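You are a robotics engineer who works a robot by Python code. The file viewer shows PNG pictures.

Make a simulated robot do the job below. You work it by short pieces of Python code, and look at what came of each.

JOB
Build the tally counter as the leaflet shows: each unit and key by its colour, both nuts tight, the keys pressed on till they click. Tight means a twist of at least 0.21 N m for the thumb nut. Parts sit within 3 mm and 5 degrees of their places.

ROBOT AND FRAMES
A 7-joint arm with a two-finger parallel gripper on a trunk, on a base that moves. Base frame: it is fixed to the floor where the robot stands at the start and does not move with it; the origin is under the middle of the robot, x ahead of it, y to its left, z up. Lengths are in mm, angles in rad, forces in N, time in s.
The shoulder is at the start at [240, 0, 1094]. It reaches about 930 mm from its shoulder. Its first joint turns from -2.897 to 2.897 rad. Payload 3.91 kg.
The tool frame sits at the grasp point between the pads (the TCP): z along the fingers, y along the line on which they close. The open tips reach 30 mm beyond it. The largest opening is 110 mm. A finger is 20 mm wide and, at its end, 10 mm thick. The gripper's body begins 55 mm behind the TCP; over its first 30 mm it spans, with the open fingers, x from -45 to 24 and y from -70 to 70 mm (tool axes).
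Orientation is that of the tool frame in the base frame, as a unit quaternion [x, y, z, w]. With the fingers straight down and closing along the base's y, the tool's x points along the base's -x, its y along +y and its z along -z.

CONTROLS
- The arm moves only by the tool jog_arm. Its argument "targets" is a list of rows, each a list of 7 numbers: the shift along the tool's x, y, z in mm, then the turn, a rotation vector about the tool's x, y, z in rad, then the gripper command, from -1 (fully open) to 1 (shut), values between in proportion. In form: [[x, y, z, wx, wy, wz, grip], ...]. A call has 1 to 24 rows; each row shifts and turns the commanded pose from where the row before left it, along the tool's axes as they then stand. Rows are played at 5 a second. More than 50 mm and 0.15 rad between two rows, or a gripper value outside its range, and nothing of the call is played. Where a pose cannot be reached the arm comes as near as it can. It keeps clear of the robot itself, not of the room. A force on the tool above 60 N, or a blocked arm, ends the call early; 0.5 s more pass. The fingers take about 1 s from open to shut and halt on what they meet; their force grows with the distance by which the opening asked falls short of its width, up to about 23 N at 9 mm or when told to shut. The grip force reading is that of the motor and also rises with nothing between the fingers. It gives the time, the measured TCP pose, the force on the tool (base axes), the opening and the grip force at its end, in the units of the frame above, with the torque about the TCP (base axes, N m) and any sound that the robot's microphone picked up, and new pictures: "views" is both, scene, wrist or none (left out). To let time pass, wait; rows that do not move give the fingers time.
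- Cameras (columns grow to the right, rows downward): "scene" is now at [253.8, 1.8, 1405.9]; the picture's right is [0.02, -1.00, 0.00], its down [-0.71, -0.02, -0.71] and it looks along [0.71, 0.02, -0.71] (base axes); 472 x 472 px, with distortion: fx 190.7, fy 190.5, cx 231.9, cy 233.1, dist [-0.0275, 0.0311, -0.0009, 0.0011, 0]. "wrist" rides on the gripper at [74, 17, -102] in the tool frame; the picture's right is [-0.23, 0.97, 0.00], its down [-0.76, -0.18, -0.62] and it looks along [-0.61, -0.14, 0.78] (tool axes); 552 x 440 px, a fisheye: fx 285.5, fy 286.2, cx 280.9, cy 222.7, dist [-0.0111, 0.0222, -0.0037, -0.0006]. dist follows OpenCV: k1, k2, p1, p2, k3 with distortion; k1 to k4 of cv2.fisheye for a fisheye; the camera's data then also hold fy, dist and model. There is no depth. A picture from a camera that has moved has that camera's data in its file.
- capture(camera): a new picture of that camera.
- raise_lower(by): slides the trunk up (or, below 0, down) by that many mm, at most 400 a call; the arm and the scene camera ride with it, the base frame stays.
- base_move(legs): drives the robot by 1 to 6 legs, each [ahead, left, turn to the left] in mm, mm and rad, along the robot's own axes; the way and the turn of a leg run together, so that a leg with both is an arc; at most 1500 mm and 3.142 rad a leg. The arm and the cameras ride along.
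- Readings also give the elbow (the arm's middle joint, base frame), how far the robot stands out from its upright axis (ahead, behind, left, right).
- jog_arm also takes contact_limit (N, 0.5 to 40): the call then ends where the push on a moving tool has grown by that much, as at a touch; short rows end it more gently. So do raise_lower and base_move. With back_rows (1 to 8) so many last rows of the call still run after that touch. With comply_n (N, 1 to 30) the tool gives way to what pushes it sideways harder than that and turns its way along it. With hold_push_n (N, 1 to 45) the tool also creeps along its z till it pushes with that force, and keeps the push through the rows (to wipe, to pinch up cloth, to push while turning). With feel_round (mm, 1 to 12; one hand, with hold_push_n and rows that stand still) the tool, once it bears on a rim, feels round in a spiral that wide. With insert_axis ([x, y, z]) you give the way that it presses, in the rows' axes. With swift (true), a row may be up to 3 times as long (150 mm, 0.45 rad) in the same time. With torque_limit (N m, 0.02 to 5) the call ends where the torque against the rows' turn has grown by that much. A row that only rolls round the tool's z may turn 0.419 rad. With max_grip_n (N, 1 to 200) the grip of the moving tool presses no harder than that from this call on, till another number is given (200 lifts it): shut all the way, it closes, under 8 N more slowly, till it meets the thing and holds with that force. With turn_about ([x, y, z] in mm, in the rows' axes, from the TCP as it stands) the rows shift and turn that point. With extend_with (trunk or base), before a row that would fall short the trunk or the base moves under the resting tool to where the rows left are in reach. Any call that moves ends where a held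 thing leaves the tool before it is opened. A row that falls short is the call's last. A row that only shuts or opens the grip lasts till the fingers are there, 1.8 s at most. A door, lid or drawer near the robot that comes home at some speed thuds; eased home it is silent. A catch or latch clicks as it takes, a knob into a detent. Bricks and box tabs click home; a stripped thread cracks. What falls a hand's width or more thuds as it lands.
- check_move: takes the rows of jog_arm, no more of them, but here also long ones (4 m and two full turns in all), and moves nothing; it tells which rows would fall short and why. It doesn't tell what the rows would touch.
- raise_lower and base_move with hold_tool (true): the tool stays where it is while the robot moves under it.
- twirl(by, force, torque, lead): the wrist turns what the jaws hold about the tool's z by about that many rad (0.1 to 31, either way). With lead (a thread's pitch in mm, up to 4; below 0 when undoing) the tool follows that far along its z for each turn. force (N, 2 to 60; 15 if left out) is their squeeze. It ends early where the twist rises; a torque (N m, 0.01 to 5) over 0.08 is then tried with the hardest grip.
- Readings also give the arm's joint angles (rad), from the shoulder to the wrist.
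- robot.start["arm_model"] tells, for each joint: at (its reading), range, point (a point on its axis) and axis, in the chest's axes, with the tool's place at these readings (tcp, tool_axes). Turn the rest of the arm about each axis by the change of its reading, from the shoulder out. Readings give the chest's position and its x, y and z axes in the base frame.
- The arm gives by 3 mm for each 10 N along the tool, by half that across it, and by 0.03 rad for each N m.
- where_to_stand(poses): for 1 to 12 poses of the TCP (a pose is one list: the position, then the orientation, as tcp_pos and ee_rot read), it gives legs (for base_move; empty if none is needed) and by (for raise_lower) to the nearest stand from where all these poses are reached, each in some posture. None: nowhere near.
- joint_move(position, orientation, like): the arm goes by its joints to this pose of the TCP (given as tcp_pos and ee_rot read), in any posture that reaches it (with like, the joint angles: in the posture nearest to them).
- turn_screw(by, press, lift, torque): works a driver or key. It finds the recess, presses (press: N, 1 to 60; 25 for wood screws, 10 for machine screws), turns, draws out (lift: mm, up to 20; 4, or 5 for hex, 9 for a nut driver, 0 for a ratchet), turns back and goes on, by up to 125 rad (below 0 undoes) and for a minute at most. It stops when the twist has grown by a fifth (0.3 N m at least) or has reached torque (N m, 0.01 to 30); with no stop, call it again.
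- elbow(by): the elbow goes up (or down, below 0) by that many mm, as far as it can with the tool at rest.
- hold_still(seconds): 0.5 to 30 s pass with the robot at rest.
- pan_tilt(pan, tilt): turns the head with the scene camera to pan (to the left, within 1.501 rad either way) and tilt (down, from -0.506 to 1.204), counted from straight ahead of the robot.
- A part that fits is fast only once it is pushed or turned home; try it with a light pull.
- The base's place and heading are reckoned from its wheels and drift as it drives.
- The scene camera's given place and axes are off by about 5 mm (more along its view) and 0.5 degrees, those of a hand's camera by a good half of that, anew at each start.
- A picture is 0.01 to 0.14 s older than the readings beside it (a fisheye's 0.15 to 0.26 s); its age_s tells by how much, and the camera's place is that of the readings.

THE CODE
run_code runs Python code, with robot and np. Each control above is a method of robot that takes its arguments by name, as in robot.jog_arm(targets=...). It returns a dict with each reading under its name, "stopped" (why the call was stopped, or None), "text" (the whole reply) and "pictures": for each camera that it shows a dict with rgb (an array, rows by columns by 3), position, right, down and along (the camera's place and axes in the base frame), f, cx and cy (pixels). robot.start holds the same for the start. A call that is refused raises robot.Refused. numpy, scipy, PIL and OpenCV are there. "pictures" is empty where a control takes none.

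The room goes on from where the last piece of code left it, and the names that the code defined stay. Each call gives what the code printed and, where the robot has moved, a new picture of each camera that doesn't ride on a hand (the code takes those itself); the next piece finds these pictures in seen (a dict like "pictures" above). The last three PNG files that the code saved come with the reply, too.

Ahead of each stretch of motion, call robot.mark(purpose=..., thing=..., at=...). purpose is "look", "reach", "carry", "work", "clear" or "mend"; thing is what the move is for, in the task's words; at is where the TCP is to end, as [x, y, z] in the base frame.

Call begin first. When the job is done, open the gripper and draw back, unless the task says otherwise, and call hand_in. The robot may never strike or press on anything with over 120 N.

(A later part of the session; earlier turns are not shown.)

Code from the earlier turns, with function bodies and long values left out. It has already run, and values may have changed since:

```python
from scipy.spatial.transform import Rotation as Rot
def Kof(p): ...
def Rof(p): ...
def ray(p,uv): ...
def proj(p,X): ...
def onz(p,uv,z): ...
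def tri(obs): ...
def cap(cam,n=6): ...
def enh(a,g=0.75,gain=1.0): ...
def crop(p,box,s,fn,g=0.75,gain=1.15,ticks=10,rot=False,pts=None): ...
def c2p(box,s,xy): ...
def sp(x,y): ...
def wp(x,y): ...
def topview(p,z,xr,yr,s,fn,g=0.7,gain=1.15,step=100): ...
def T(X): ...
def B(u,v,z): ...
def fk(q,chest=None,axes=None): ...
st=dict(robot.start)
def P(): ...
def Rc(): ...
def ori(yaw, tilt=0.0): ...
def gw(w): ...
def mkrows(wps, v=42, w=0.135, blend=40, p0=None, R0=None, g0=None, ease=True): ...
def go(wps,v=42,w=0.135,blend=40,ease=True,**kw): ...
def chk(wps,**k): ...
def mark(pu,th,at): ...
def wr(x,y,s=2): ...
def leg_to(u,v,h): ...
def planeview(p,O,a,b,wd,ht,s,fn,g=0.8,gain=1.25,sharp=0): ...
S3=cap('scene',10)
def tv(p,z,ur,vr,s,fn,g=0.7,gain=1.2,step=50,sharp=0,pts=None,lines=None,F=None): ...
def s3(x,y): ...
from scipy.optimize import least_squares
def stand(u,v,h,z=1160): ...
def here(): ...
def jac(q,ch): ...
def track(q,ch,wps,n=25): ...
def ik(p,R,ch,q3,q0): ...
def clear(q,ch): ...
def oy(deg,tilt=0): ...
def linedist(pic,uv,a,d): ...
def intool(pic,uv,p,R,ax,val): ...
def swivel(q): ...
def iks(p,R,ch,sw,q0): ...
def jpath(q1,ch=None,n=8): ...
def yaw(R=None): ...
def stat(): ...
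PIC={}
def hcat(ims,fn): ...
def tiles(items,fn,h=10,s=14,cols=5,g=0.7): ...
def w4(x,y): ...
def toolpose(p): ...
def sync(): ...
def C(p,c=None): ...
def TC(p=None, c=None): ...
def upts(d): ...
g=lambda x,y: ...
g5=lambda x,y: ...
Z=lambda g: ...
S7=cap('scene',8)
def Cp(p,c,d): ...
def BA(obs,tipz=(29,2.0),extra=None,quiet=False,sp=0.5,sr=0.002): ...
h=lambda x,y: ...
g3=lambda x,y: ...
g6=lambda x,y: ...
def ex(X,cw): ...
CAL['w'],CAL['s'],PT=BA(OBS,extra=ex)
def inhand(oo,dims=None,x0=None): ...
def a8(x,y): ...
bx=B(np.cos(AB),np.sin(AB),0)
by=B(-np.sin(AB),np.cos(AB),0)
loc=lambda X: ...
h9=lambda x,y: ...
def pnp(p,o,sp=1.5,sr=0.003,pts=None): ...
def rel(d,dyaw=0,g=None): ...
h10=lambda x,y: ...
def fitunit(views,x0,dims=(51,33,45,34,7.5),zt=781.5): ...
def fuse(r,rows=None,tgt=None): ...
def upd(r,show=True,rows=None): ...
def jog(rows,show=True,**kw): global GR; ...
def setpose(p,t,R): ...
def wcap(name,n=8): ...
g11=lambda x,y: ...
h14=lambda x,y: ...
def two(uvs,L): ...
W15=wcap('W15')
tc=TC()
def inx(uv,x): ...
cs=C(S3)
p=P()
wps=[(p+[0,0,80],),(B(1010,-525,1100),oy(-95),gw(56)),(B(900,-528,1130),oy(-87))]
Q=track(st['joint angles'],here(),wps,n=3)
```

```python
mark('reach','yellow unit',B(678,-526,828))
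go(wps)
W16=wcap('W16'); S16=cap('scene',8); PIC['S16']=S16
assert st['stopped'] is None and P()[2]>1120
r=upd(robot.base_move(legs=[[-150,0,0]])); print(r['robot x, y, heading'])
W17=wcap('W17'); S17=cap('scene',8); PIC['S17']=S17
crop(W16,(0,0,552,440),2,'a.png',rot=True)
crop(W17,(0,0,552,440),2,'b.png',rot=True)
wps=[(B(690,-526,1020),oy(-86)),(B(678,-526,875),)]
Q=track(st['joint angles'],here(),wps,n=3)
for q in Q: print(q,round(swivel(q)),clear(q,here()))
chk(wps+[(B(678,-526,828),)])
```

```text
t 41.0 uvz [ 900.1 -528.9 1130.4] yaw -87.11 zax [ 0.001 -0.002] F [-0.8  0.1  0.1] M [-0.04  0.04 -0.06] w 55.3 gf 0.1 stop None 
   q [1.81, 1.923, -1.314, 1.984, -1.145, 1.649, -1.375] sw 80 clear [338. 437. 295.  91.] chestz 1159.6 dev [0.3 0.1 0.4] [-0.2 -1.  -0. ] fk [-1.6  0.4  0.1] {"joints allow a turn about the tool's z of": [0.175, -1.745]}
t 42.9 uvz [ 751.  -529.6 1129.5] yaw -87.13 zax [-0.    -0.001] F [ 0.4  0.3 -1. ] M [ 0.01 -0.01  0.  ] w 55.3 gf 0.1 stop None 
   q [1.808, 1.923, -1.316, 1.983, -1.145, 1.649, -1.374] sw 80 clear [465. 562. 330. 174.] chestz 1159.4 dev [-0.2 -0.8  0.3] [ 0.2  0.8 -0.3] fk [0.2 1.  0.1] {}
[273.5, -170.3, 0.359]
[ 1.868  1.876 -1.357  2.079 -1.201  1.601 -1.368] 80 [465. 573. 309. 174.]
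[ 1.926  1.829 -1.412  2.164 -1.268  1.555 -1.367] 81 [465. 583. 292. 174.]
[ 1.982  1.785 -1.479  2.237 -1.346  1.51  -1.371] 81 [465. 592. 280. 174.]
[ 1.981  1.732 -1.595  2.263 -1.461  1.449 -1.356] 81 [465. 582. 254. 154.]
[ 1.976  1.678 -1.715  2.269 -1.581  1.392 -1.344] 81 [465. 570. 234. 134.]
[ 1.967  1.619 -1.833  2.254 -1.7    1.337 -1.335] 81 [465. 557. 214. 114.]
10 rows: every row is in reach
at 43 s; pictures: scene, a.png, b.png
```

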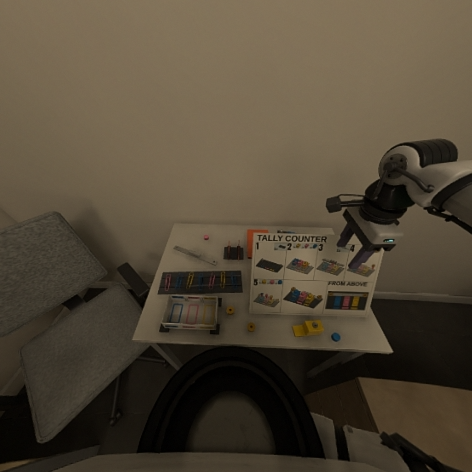

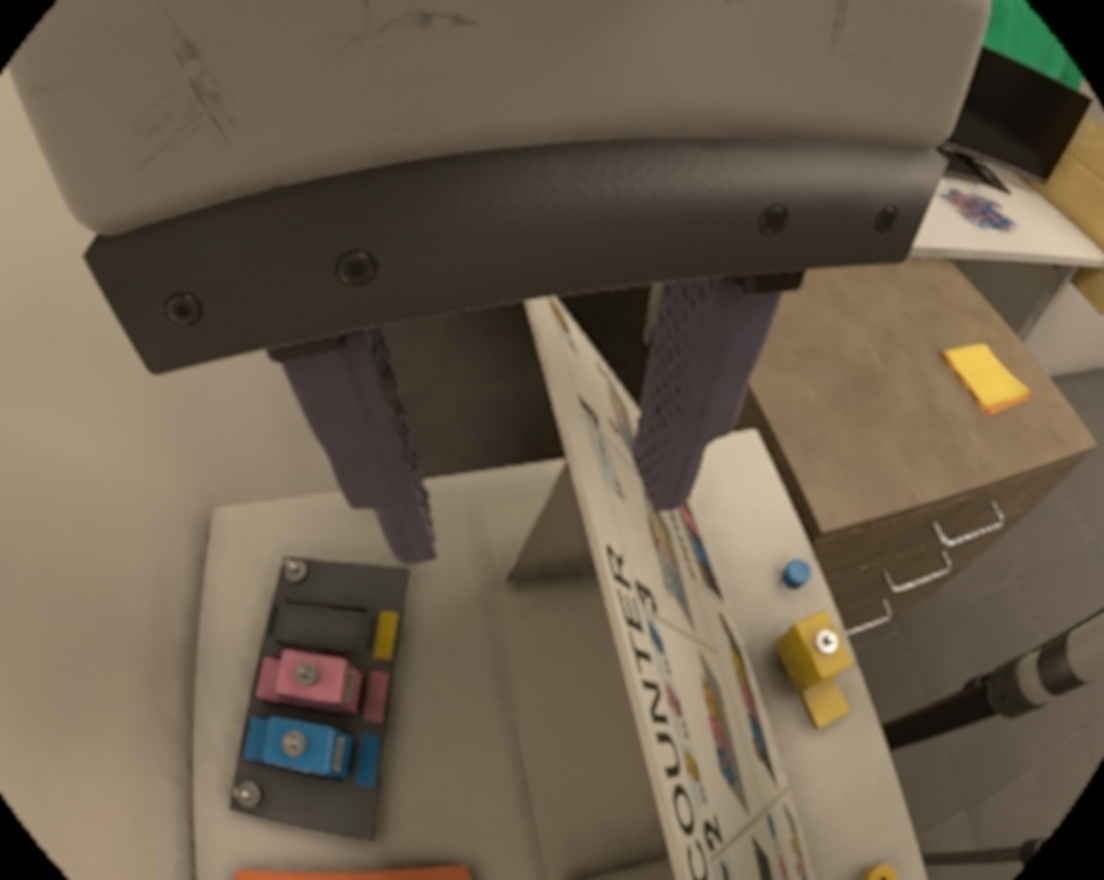

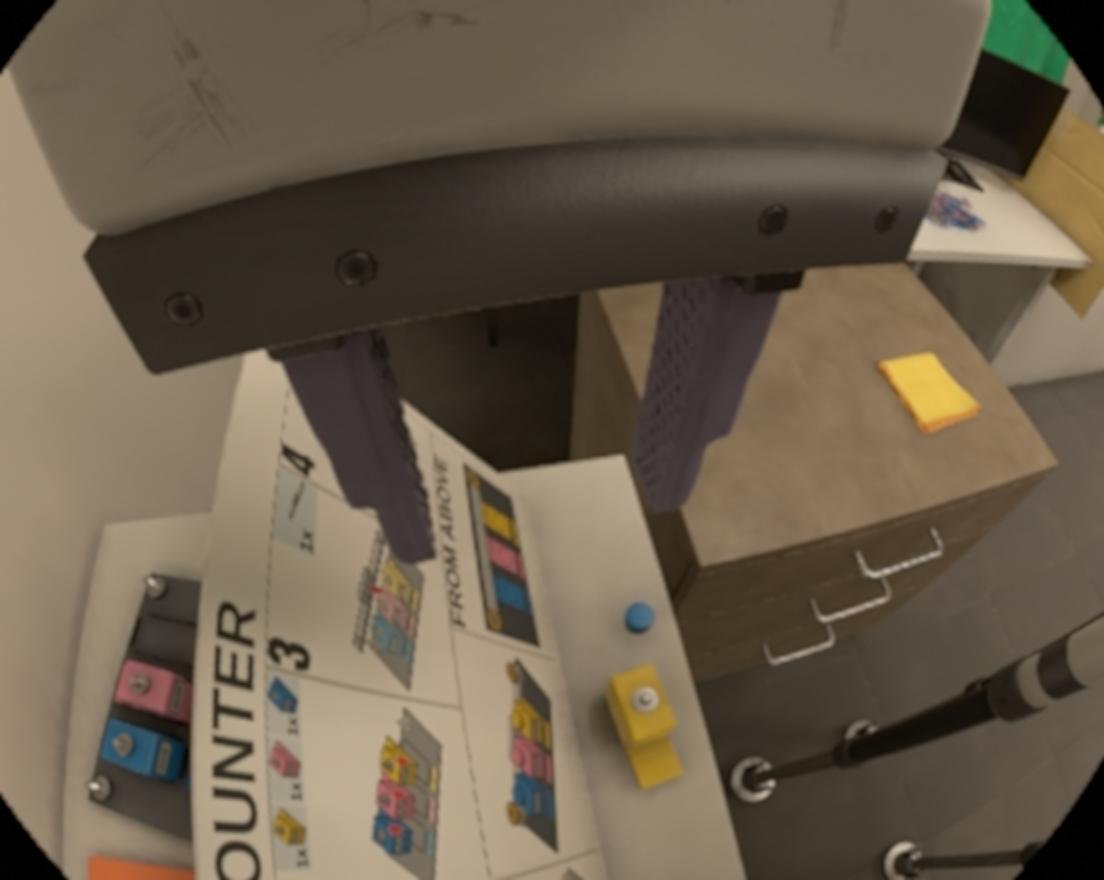

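```python
print(T(onz(C(W17),wr(645,700),831)),T(onz(C(W16),wr(826,641),831)))
y0=T(onz(C(W17),wr(645,700),831))
go([(B(690,-526,1020),oy(-86)),(B(y0[0],y0[1],875),)])
W18=wcap('W18')
crop(W18,(0,0,552,440),2,'a.png',rot=True)
crop(W18,(190,50,370,230),6,'b.png')
```

```text
[ 678.828 -520.52   831.   ] [ 677.519 -525.088  831.   ]
t 44.8 uvz [ 679.7 -520.4  875.1] yaw -86.07 zax [ 0.    -0.001] F [ 1.   0.2 -0.1] M [ 0.01  0.01 -0.03] w 55.3 gf 0.1 stop None 
   q [1.958, 1.621, -1.834, 2.265, -1.703, 1.337, -1.314] sw 81 clear [466. 555. 213. 114.] chestz 1159.5 dev [ 0.5 -0.7  0.2] [ 0.1  0.8 -0.2] fk [-1.  -0.   0.4] {"joints allow a turn about the tool's z of": [4.538, -1.571]}
at 45 s; pictures: scene, a.png, b.png
```

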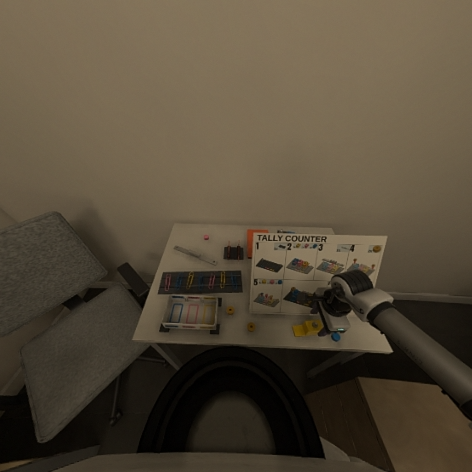

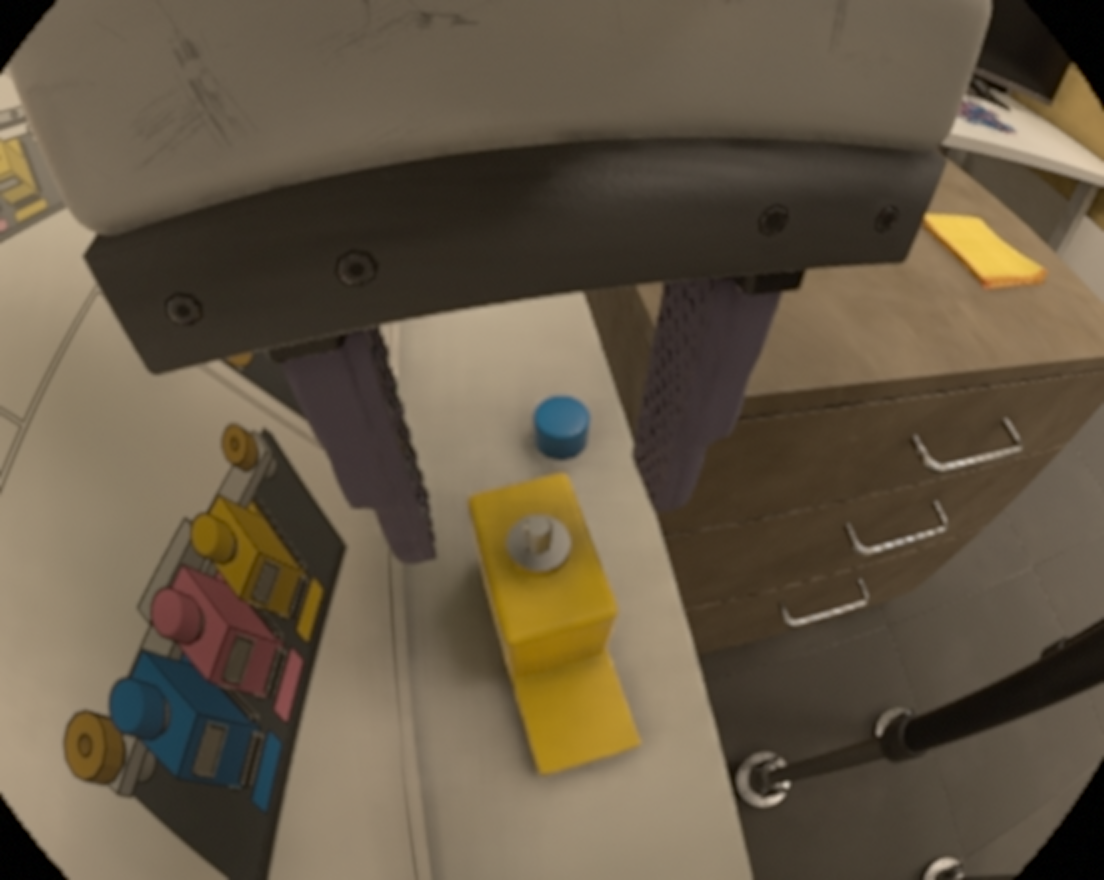

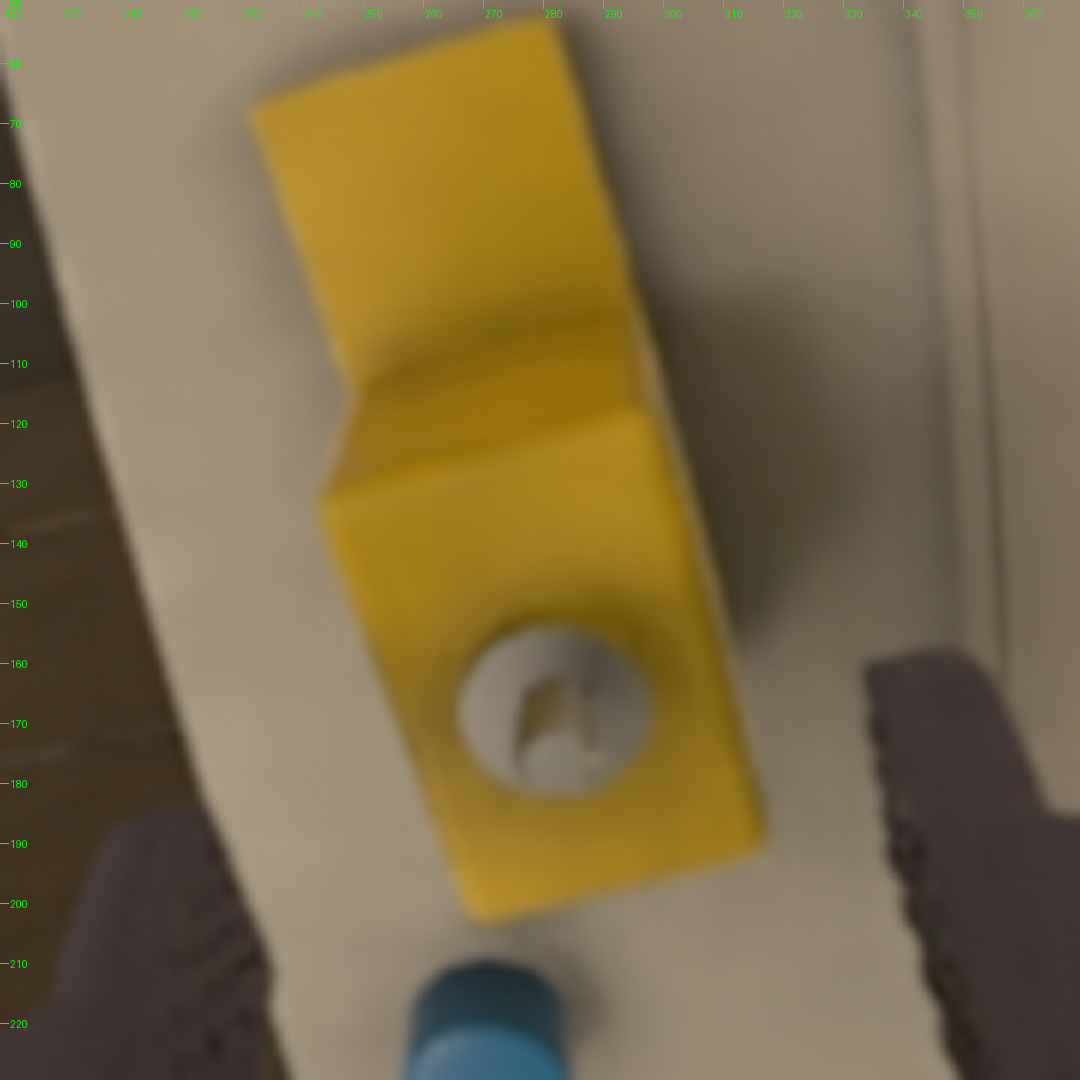

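```python
g18=lambda x,y:c2p((190,50),6,(x,y))
uy=fitunit([(W18,{'tt+':g18(246,106),'tt-':g18(550,12),'j+':g18(358,385),'bt+':g18(316,500),'bt-':g18(655,403),'ft+':g18(473,928),'ft-':g18(770,848)})],[679,-520,94])
print('bkey',T(tri([(C(W18),wr(561,418)),(C(W17),wr(640,616))])[0]))
for n,a,b in [('wheel1',wr(763,779),wr(752,779)),('wheel2',wr(943,877),wr(903,862)),('wheel3',wr(897,730),wr(862,740)),('handle',wr(938,468),wr(873,576)),('handle2',wr(1020,448),wr(940,553)),('cab',wr(690,404),wr(700,566))]:
    X,e=tri([(C(W18),a),(C(W17),b)]); print(n,T(X),e,T(onz(C(W17),b,40)))
assert abs(uy[0]-679)<3 and abs(uy[1]+520)<4
jog(mkrows([(B(uy[0]-0.2,uy[1]+3,828),oy(uy[2]-180))],v=22)+[Z(1.0)])
W19=wcap('W19')
crop(W19,(180,30,380,290),5,'b.png')
```

```text
[ 680.581 -518.146   96.9  ] [ 0.1 -1.1  0.  -1.2 -1.5 -0.4 -1.6 -0.1  0.5 -0.5  0.3  1.6  2.   2.7]
bkey [ 657.137 -596.766  789.193]
wheel1 [ 293.96  -421.088  -65.466] [array([0.1, 0.3]), array([-0.1, -0.3])] [ 332.379 -424.968   40.   ]
wheel2 [-14.691 -84.185 -64.204] [array([ 0.2, -0.6]), array([-0.2,  0.5])] [  49.628 -112.212   40.   ]
wheel3 [  38.233 -416.711    8.564] [array([-0., -0.]), array([0., 0.])] [  56.953 -417.639   40.   ]
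handle [ 301.086 -623.648  621.945] [array([-0.4, -0.2]), array([0.3, 0.2])] [-144.934 -785.362   40.   ]
handle2 [ 177.696 -620.416  627.624] [array([-0., -0.]), array([0., 0.])] [-396.551 -783.253   40.   ]
cab [ 559.765 -662.403  706.943] [array([ 0.3, -0. ]), array([-0.2,  0. ])] [ 298.675 -929.309   40.   ]
t 46.9 uvz [ 679.7 -514.6  828.3] yaw -83.15 zax [ 0.    -0.001] F [ 0.5 -0.4  0.7] M [0.   0.04 0.02] w 33.6 gf 22.9 stop None 
   q [1.929, 1.567, -1.948, 2.238, -1.815, 1.279, -1.333] sw 80 clear [466. 536. 191.  92.] chestz 1159.5 dev [-0.8  0.5  0.3] [-0.6  0.6  0.5] fk [-1.   0.4  0.4] {"joints allow a turn about the tool's z of": [3.491, -1.745]}
at 47 s; pictures: scene, b.png
```

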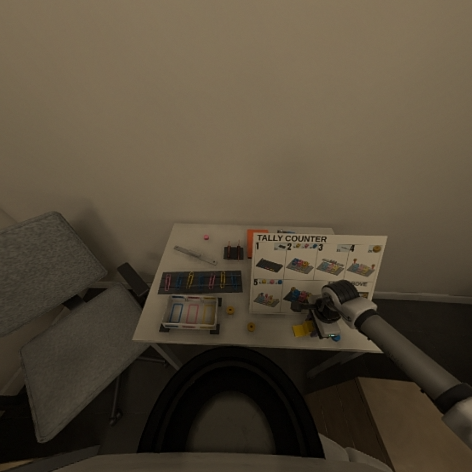

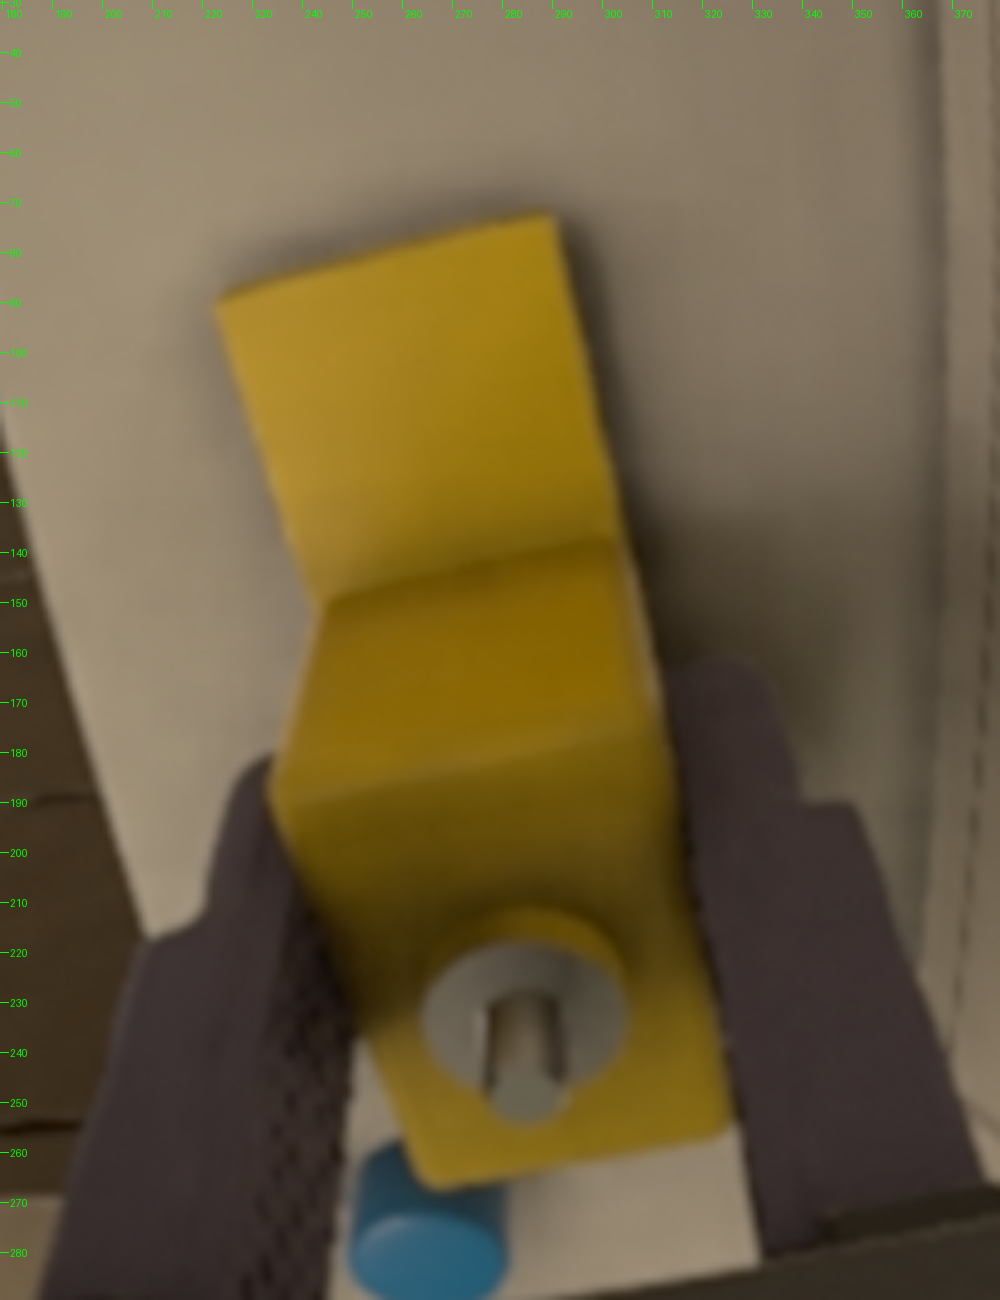

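```python
for n,a,b in [('hub',wr(897,741),wr(848,755)),('clip',wr(1055,650),wr(976,690))]:
    X,e=tri([(C(W18),a),(C(W17),b)]); print(n,T(X),e)
x,y,hd=st['robot x, y, heading']; c0=np.array([x,y,0]); print(T(c0))
pp=np.array([c0+[0,0,z] for z in range(0,1200,50)]+[c0+340*np.array([np.cos(a),np.sin(a),0]) for a in np.linspace(0,6.28,40)])
crop(W17,(0,0,220,170),6,'a.png',g=0.5,rot=True,pts=proj(C(W17),pp))
crop(W18,(0,0,220,170),6,'b.png',g=0.5,rot=True,pts=proj(C(W18),pp))
for sd in [(350,-253,0),(400,-265,0),(450,-270,0)]:
  ch=stand(*sd); print(sd)
  for n,p,yw in [('ypocket',B(1054,-624,839),-193),('studR',B(1088,-682,835),-102),('studL',B(1132,-489,835),-102),('ykey',B(992,-728,812),-102),('bar',B(987,-77,816),-113),('bkey',B(657,-600,812),-90)]:
    for sw in (45,62,80):
        q=iks(p,oy(yw),ch,sw,[1,1.7,-2,1.5,-1.2,1.2,-1]); print('  ',n,sw,q,clear(q,ch))
```

```text
hub [ 280.491 -413.801  359.077] [array([-0.1, -0.2]), array([0. , 0.1])]
clip [  46.132 -422.366  434.818] [array([-0.4, -0.8]), array([0.3, 0.6])]
[ 197.464 -254.22     0.   ]
(350, -253, 0)
   ypocket 45 [ 1.155  1.86  -2.332  1.354 -1.026  0.947  0.13 ] [281. 246.  94. 154.]
   ypocket 62 [ 1.267  1.711 -2.076  1.354 -1.302  1.118  0.215] [265. 231.  71. 154.]
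   ypocket 80 [ 1.34   1.528 -1.827  1.354 -1.558  1.312  0.244] [250. 217.  43. 154.]
   studR 45 [ 1.056  1.741 -2.358  0.982 -0.921  1.063 -1.681] [226. 192.  95. 188.]
   studR 62 [ 1.141  1.63  -2.086  0.982 -1.215  1.185 -1.606] [214. 181.  73. 188.]
   studR 80 [ 1.196  1.493 -1.809  0.982 -1.503  1.33  -1.574] [201. 169.  46. 188.]
   studL 45 [ 0.894  1.857 -2.334  1.365 -1.034  0.938 -1.186] [241. 210. 139. 232.]
   studL 62 [ 1.007  1.707 -2.079  1.365 -1.309  1.11  -1.101] [207. 178. 106. 232.]
   studL 80 [ 1.082  1.524 -1.831  1.365 -1.564  1.306 -1.073] [175. 146.  63. 232.]
   ykey 45 [ 1.279  1.768 -2.362  1.174 -0.993  0.966 -1.734] [282. 247.  36.  95.]
   ykey 62 [ 1.381  1.638 -2.101  1.174 -1.281  1.115 -1.654] [282. 247.  22.  95.]
   ykey 80 [ 1.448  1.478 -1.84   1.174 -1.554  1.287 -1.625] [275. 241.   6.  95.]
   bar 45 [ 0.279  1.975 -2.32   1.973 -1.398  0.753  0.289] [236. 241. 174. 250.]
   bar 62 [ 0.434  1.777 -2.108  1.973 -1.58   0.999  0.315] [187. 178. 132. 250.]
   bar 80 [ 0.547  1.541 -1.924  1.973 -1.743  1.26   0.289] [109.  98.  82. 250.]
   bkey 45 [ 2.155  2.007 -2.333  2.227 -1.643  0.717 -1.644] [334. 536. 201. 102.]
   bkey 62 [ 2.329  1.798 -2.144  2.227 -1.746  0.981 -1.687] [334. 554. 201. 102.]
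   bkey 80 [ 2.464  1.55  -1.991  2.227 -1.854  1.256 -1.758] [334. 546. 201. 102.]
(400, -265, 0)
   ypocket 45 [ 1.273  1.919 -2.315  1.565 -1.109  0.883  0.214] [278. 258. 101. 154.]
   ypocket 62 [ 1.399  1.749 -2.071  1.565 -1.366  1.081  0.296] [271. 237.  76. 154.]
   ypocket 80 [ 1.482  1.544 -1.841  1.565 -1.598  1.301  0.317] [253. 219.  45. 154.]
   studR 45 [ 1.194  1.826 -2.342  1.258 -0.998  0.972 -1.583] [248. 215. 108. 188.]
   studR 62 [ 1.3    1.687 -2.082  1.258 -1.28   1.13  -1.499] [231. 197.  81. 188.]
   studR 80 [ 1.369  1.515 -1.825  1.258 -1.546  1.312 -1.468] [213. 179.  48. 188.]
   studL 45 [ 0.995  1.92  -2.317  1.593 -1.128  0.87  -1.065] [244. 226. 153. 232.]
   studL 62 [ 1.123  1.748 -2.075  1.593 -1.381  1.071 -0.986] [212. 184. 117. 232.]
   studL 80 [ 1.209  1.54  -1.848  1.593 -1.609  1.295 -0.967] [172. 142.  68. 232.]
   ykey 45 [ 1.407  1.829 -2.352  1.386 -1.07   0.899 -1.667] [284. 258.  41.  95.]
   ykey 62 [ 1.524  1.679 -2.102  1.386 -1.344  1.076 -1.586] [286. 255.  24.  95.]
   ykey 80 [ 1.604  1.495 -1.858  1.386 -1.595  1.275 -1.564] [283. 248.   5.  95.]
   bar 45 [ 0.244  1.998 -2.319  2.103 -1.507  0.732  0.492] [219. 258. 188. 250.]
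   bar 62 [ 0.407  1.792 -2.119  2.103 -1.653  0.989  0.489] [178. 197. 152. 250.]
   bar 80 [ 0.529  1.548 -1.949  2.103 -1.79   1.259  0.443] [113. 119. 110. 250.]
   bkey 45 [ 2.311  2.012 -2.339  2.28  -1.701  0.716 -1.723] [289. 531. 201. 102.]
   bkey 62 [ 2.489  1.802 -2.155  2.28  -1.784  0.981 -1.784] [289. 547. 201. 102.]
   bkey 80 [ 2.629  1.552 -2.008  2.28  -1.88   1.257 -1.866] [289. 536. 201. 102.]
(450, -270, 0)
   ypocket 45 [ 1.392  1.961 -2.301  1.729 -1.188  0.838  0.265] [244. 265. 106. 154.]
   ypocket 62 [ 1.528  1.776 -2.067  1.729 -1.424  1.056  0.337] [244. 241.  80. 154.]
   ypocket 80 [ 1.618  1.555 -1.854  1.729 -1.633  1.294  0.348] [243. 220.  46. 154.]
   studR 45 [ 1.318  1.882 -2.328  1.452 -1.067  0.911 -1.528] [239. 229. 116. 188.]
   studR 62 [ 1.437  1.723 -2.078  1.452 -1.335  1.095 -1.444] [237. 205.  86. 188.]
   studR 80 [ 1.516  1.53  -1.837  1.452 -1.58   1.302 -1.419] [218. 183.  50. 188.]
   studL 45 [ 1.098  1.967 -2.302  1.781 -1.224  0.819 -0.969] [230. 239. 165. 232.]
   studL 62 [ 1.237  1.778 -2.073  1.781 -1.451  1.043 -0.903] [215. 189. 126. 232.]
   studL 80 [ 1.332  1.553 -1.865  1.781 -1.652  1.287 -0.898] [169. 138.  72. 232.]
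   ykey 45 [ 1.527  1.869 -2.344  1.536 -1.137  0.854 -1.64 ] [245. 264.  45.  95.]
   ykey 62 [ 1.655  1.705 -2.102  1.536 -1.395  1.051 -1.564] [245. 258.  27.  95.]
   ykey 80 [ 1.743  1.506 -1.872  1.536 -1.628  1.268 -1.55 ] [245. 250.   6.  95.]
   bar 45 [ 0.203  2.015 -2.325  2.229 -1.628  0.72   0.704] [200. 282. 204. 250.]
   bar 62 [ 0.376  1.804 -2.135  2.229 -1.734  0.985  0.665] [168. 226. 174. 250.]
   bar 80 [ 0.508  1.555 -1.981  2.229 -1.844  1.26   0.597] [116. 156. 139. 250.]
   bkey 45 [ 2.464  2.013 -2.34   2.292 -1.713  0.716 -1.86 ] [245. 521. 201. 102.]
   bkey 62 [ 2.643  1.802 -2.157  2.292 -1.793  0.981 -1.925] [245. 533. 201. 102.]
   bkey 80 [ 2.784  1.553 -2.011  2.292 -1.886  1.257 -2.009] [245. 516. 201. 102.]
at 47 s; pictures: a.png, b.png
```

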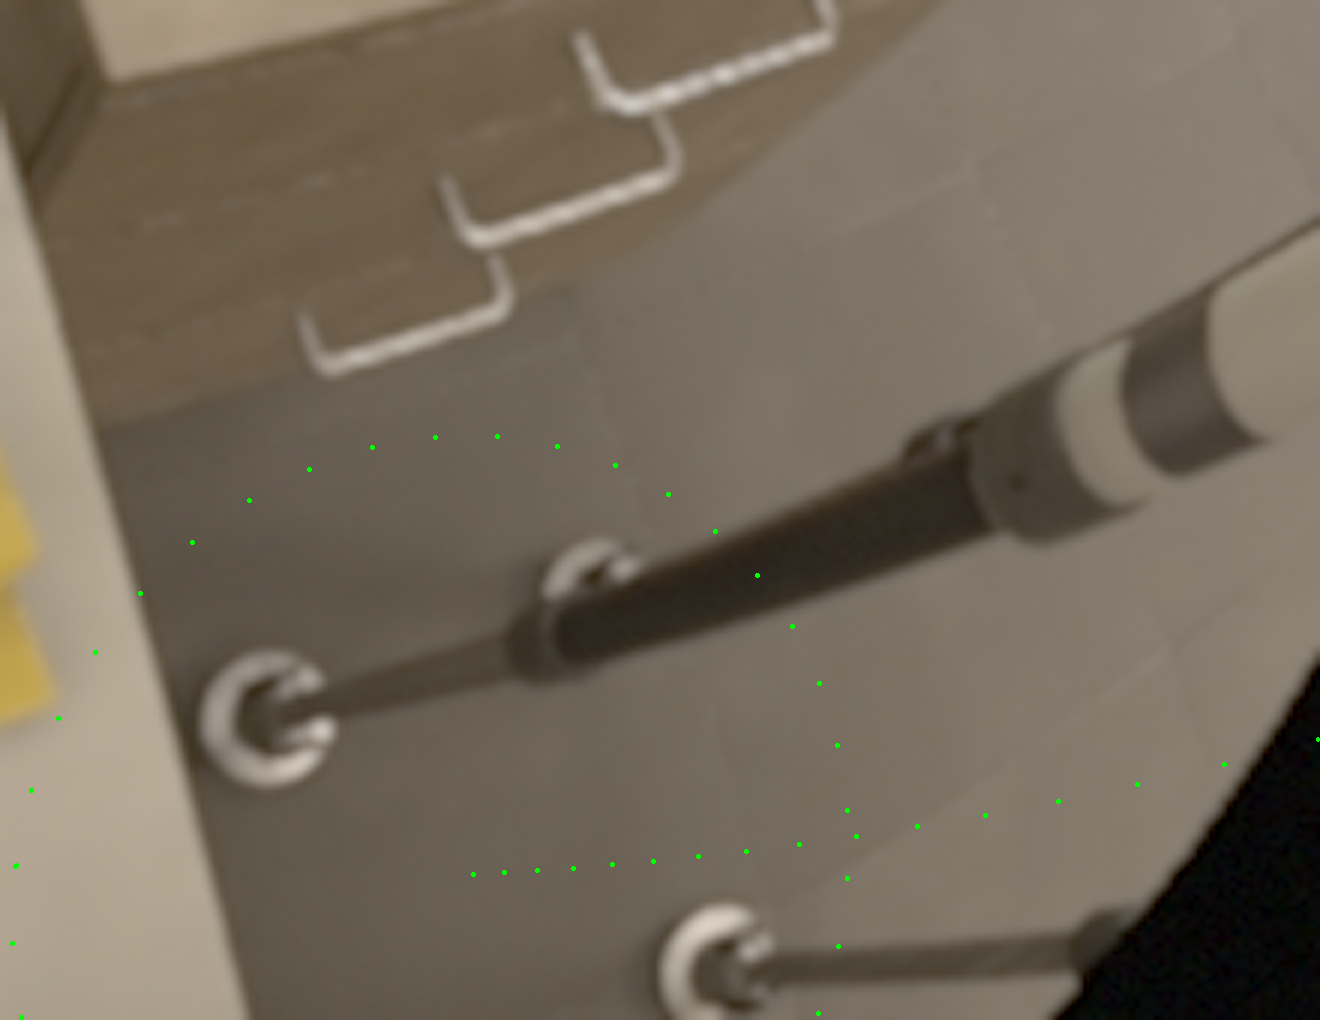

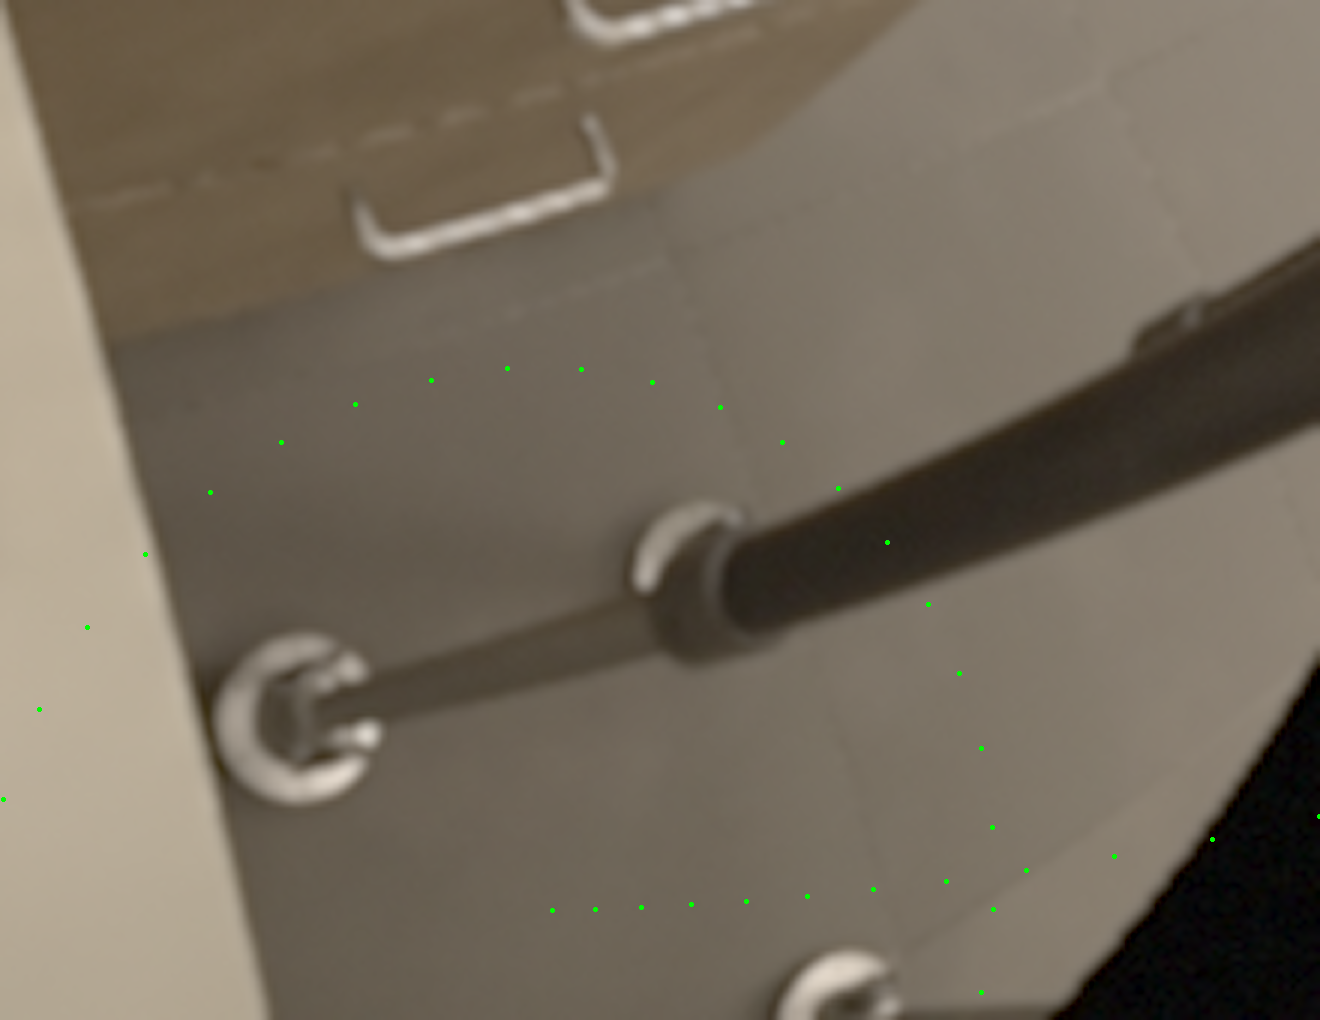

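```python
YP=B(1062.8,-573.9,0)+1.3*by-51.3*by+3.4*bx
mark('carry','yellow unit',YP+[0,0,838])
p=P()
wps=[(p+[0,0,90],),(B(715,-530,1090),oy(-140)),(B(790,-555,1150),oy(-165))]
chk(wps)
go(wps)
assert st['stopped'] is None and P()[2]>1140
r=upd(robot.base_move(legs=[[180,0,0]])); print(r['robot x, y, heading'])
W20=wcap('W20'); S20=cap('scene',8); PIC['S20']=S20
crop(W20,(0,0,552,440),2,'a.png',rot=True)
ph=YP+[0,0,912]; q1=iks(ph,oy(-193),here(),54,[1.3,1.8,-2.1,1.5,-1.2,1.1,0.2]); jpath(q1)
```

```text
15 rows: every row is in reach
t 50.4 uvz [ 789.8 -555.2 1150.6] yaw -164.76 zax [-0.003  0.002] F [-0.5 -0.  -0.9] M [-0.02 -0.   -0.01] w 33.6 gf 23.2 stop None 
   q [1.696, 1.95, -1.353, 1.792, -1.148, 1.686, -0.096] sw 80 clear [466. 534. 334. 156.] chestz 1159.9 dev [-0.1 -0.1  1.2] [-0.1 -0.  -0.7] fk [ 0.1 -0.   0.1] {"joints allow a turn about the tool's z of": [0.0, -2.967]}
t 52.9 uvz [ 966.9 -555.  1150.4] yaw -164.84 zax [-0.003  0.003] F [ 0.5  0.7 -0.5] M [-0.02 -0.05 -0.02] w 33.6 gf 24.0 stop None 
   q [1.686, 1.902, -1.318, 1.796, -1.185, 1.731, -0.073] sw 83 clear [313. 377. 300. 128.] chestz 1158.9 dev [ 0.  -0.3  0.7] [ 0.   0.3 -0.7] fk [-1.1  0.5 -1.1] {}
[441.3, -110.4, 0.366]
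[ 1.686  1.902 -1.318  1.796 -1.185  1.731 -0.073] tcp [ 966. -555. 1149.] tilt 0 elb [ 613. -590. 1284.] [313. 377. 300. 128.] 83
[ 1.642  1.904 -1.417  1.757 -1.178  1.653 -0.041] tcp [ 986. -558. 1119.] tilt 2 elb [ 629. -591. 1282.] [313. 363. 276. 117.] 80
[ 1.598  1.907 -1.516  1.718 -1.171  1.574 -0.009] tcp [1003. -562. 1088.] tilt 3 elb [ 644. -591. 1279.] [313. 350. 252. 114.] 77
[ 1.554  1.909 -1.614  1.68  -1.164  1.496  0.023] tcp [1018. -567. 1056.] tilt 4 elb [ 659. -590. 1277.] [312. 338. 229. 119.] 74
[ 1.51   1.911 -1.713  1.641 -1.157  1.418  0.056] tcp [1030. -574. 1025.] tilt 5 elb [ 674. -589. 1274.] [312. 326. 208. 131.] 70
[ 1.465  1.914 -1.812  1.602 -1.15   1.339  0.088] tcp [1040. -583.  995.] tilt 4 elb [ 688. -587. 1272.] [311. 314. 188. 141.] 66
[ 1.421  1.916 -1.911  1.563 -1.142  1.261  0.12 ] tcp [1047. -594.  965.] tilt 3 elb [ 702. -584. 1270.] [309. 303. 170. 148.] 63
[ 1.377  1.918 -2.01   1.524 -1.135  1.183  0.152] tcp [1052. -608.  937.] tilt 2 elb [ 715. -581. 1267.] [307. 293. 153. 153.] 58
[ 1.333  1.921 -2.108  1.486 -1.128  1.104  0.184] tcp [1055. -623.  912.] tilt 0 elb [ 728. -578. 1265.] [303. 283. 139. 155.] 54
at 53 s; pictures: scene, a.png
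```

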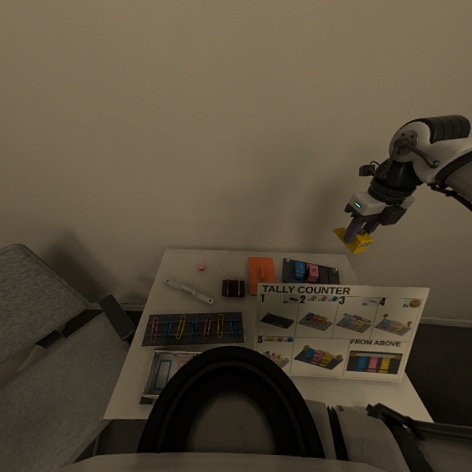

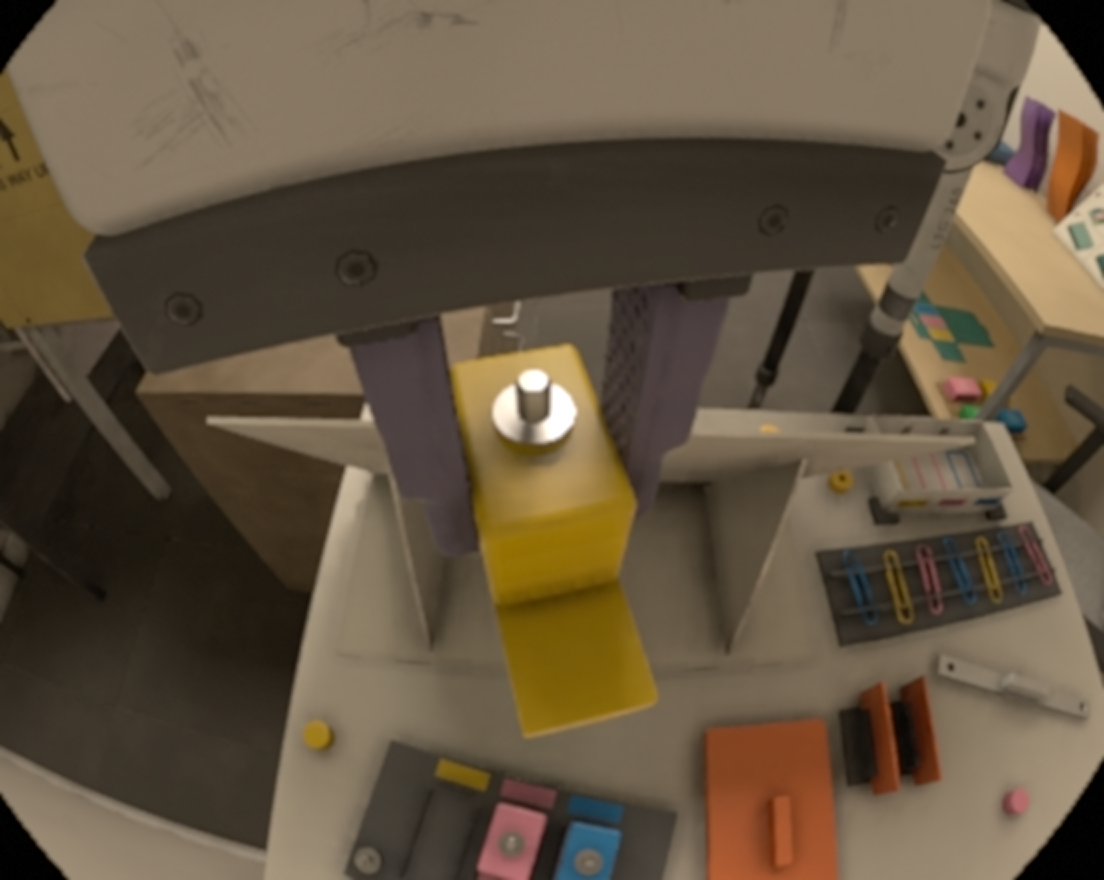

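```python
def reg(p,o,pts=None,sz=1.0):
    # rigid shift + turn of the map that fits this picture
    pts=pts or PT; X=np.array([pts[k] for k in o]); uv=np.array([o[k] for k in o]); c=C(p); Oc=B(1079.3,-575.8,0)
    tf=lambda x,X:Rot.from_rotvec([0,0,np.radians(x[3])]).apply(X-Oc)+Oc+x[:3]
    s=least_squares(lambda x:np.r_[(proj(c,tf(x,X))-uv).ravel()/0.5,x[2]/sz],np.zeros(4))
    print('reg',T(s.x[:3]).round(2),'deg',round(s.x[3],2),(s.fun[:-1]*0.5).round(1)); return (lambda X:tf(s.x,np.array(X))),s.x[3]
tf,da=reg(W20,{'baseFR':wr(391,741),'baseFL':wr(678,813),'bl1':wr(624,804),'bl2':wr(621,823),'bl4':wr(570,794),'pl1':wr(557,791),'holeR':wr(951,666),'holeL':wr(1082,708),'pkey':wr(1018,800)})
ph=tf(YP)+[0,0,0]; ph[2]=905
q1=iks(ph,oy(-193+da),here(),54,q1)
r=upd(robot.joint_move(position=[float(x) for x in ph],orientation=[float(x) for x in oy(-193+da).as_quat()],like=[float(x) for x in q1]))
W21=wcap('W21')
crop(W21,(0,0,552,440),2,'a.png',rot=True)
crop(W21,(40,0,400,220),4,'b.png',g=0.55,gain=1.4)
```

```text
reg [-0.9   3.07  1.67] deg 0.31 [-1.2  0.1  0.4  0.6  0.2 -0.6  0.9 -0.1 -0.6 -0.1 -0.   0.1  1.1 -0.3  0.6  0.5 -1.1 -0.6]
t 54.9 uvz [1053.8 -619.9  905.8] yaw 167.46 zax [-0.002  0.003] F [-0.1  1.  -0.5] M [ 0.01 -0.03 -0.01] w 33.6 gf 22.5 stop None 
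   q [1.335, 1.913, -2.114, 1.497, -1.138, 1.094, 0.185] sw 54 clear [302. 281. 132. 154.] chestz 1158.6 dev [-0.4 -0.4  0.2] [ 0.4  0.4 -0.2] fk [-0.6 -0.7 -1.3] {}
at 55 s; pictures: scene, a.png, b.png
```

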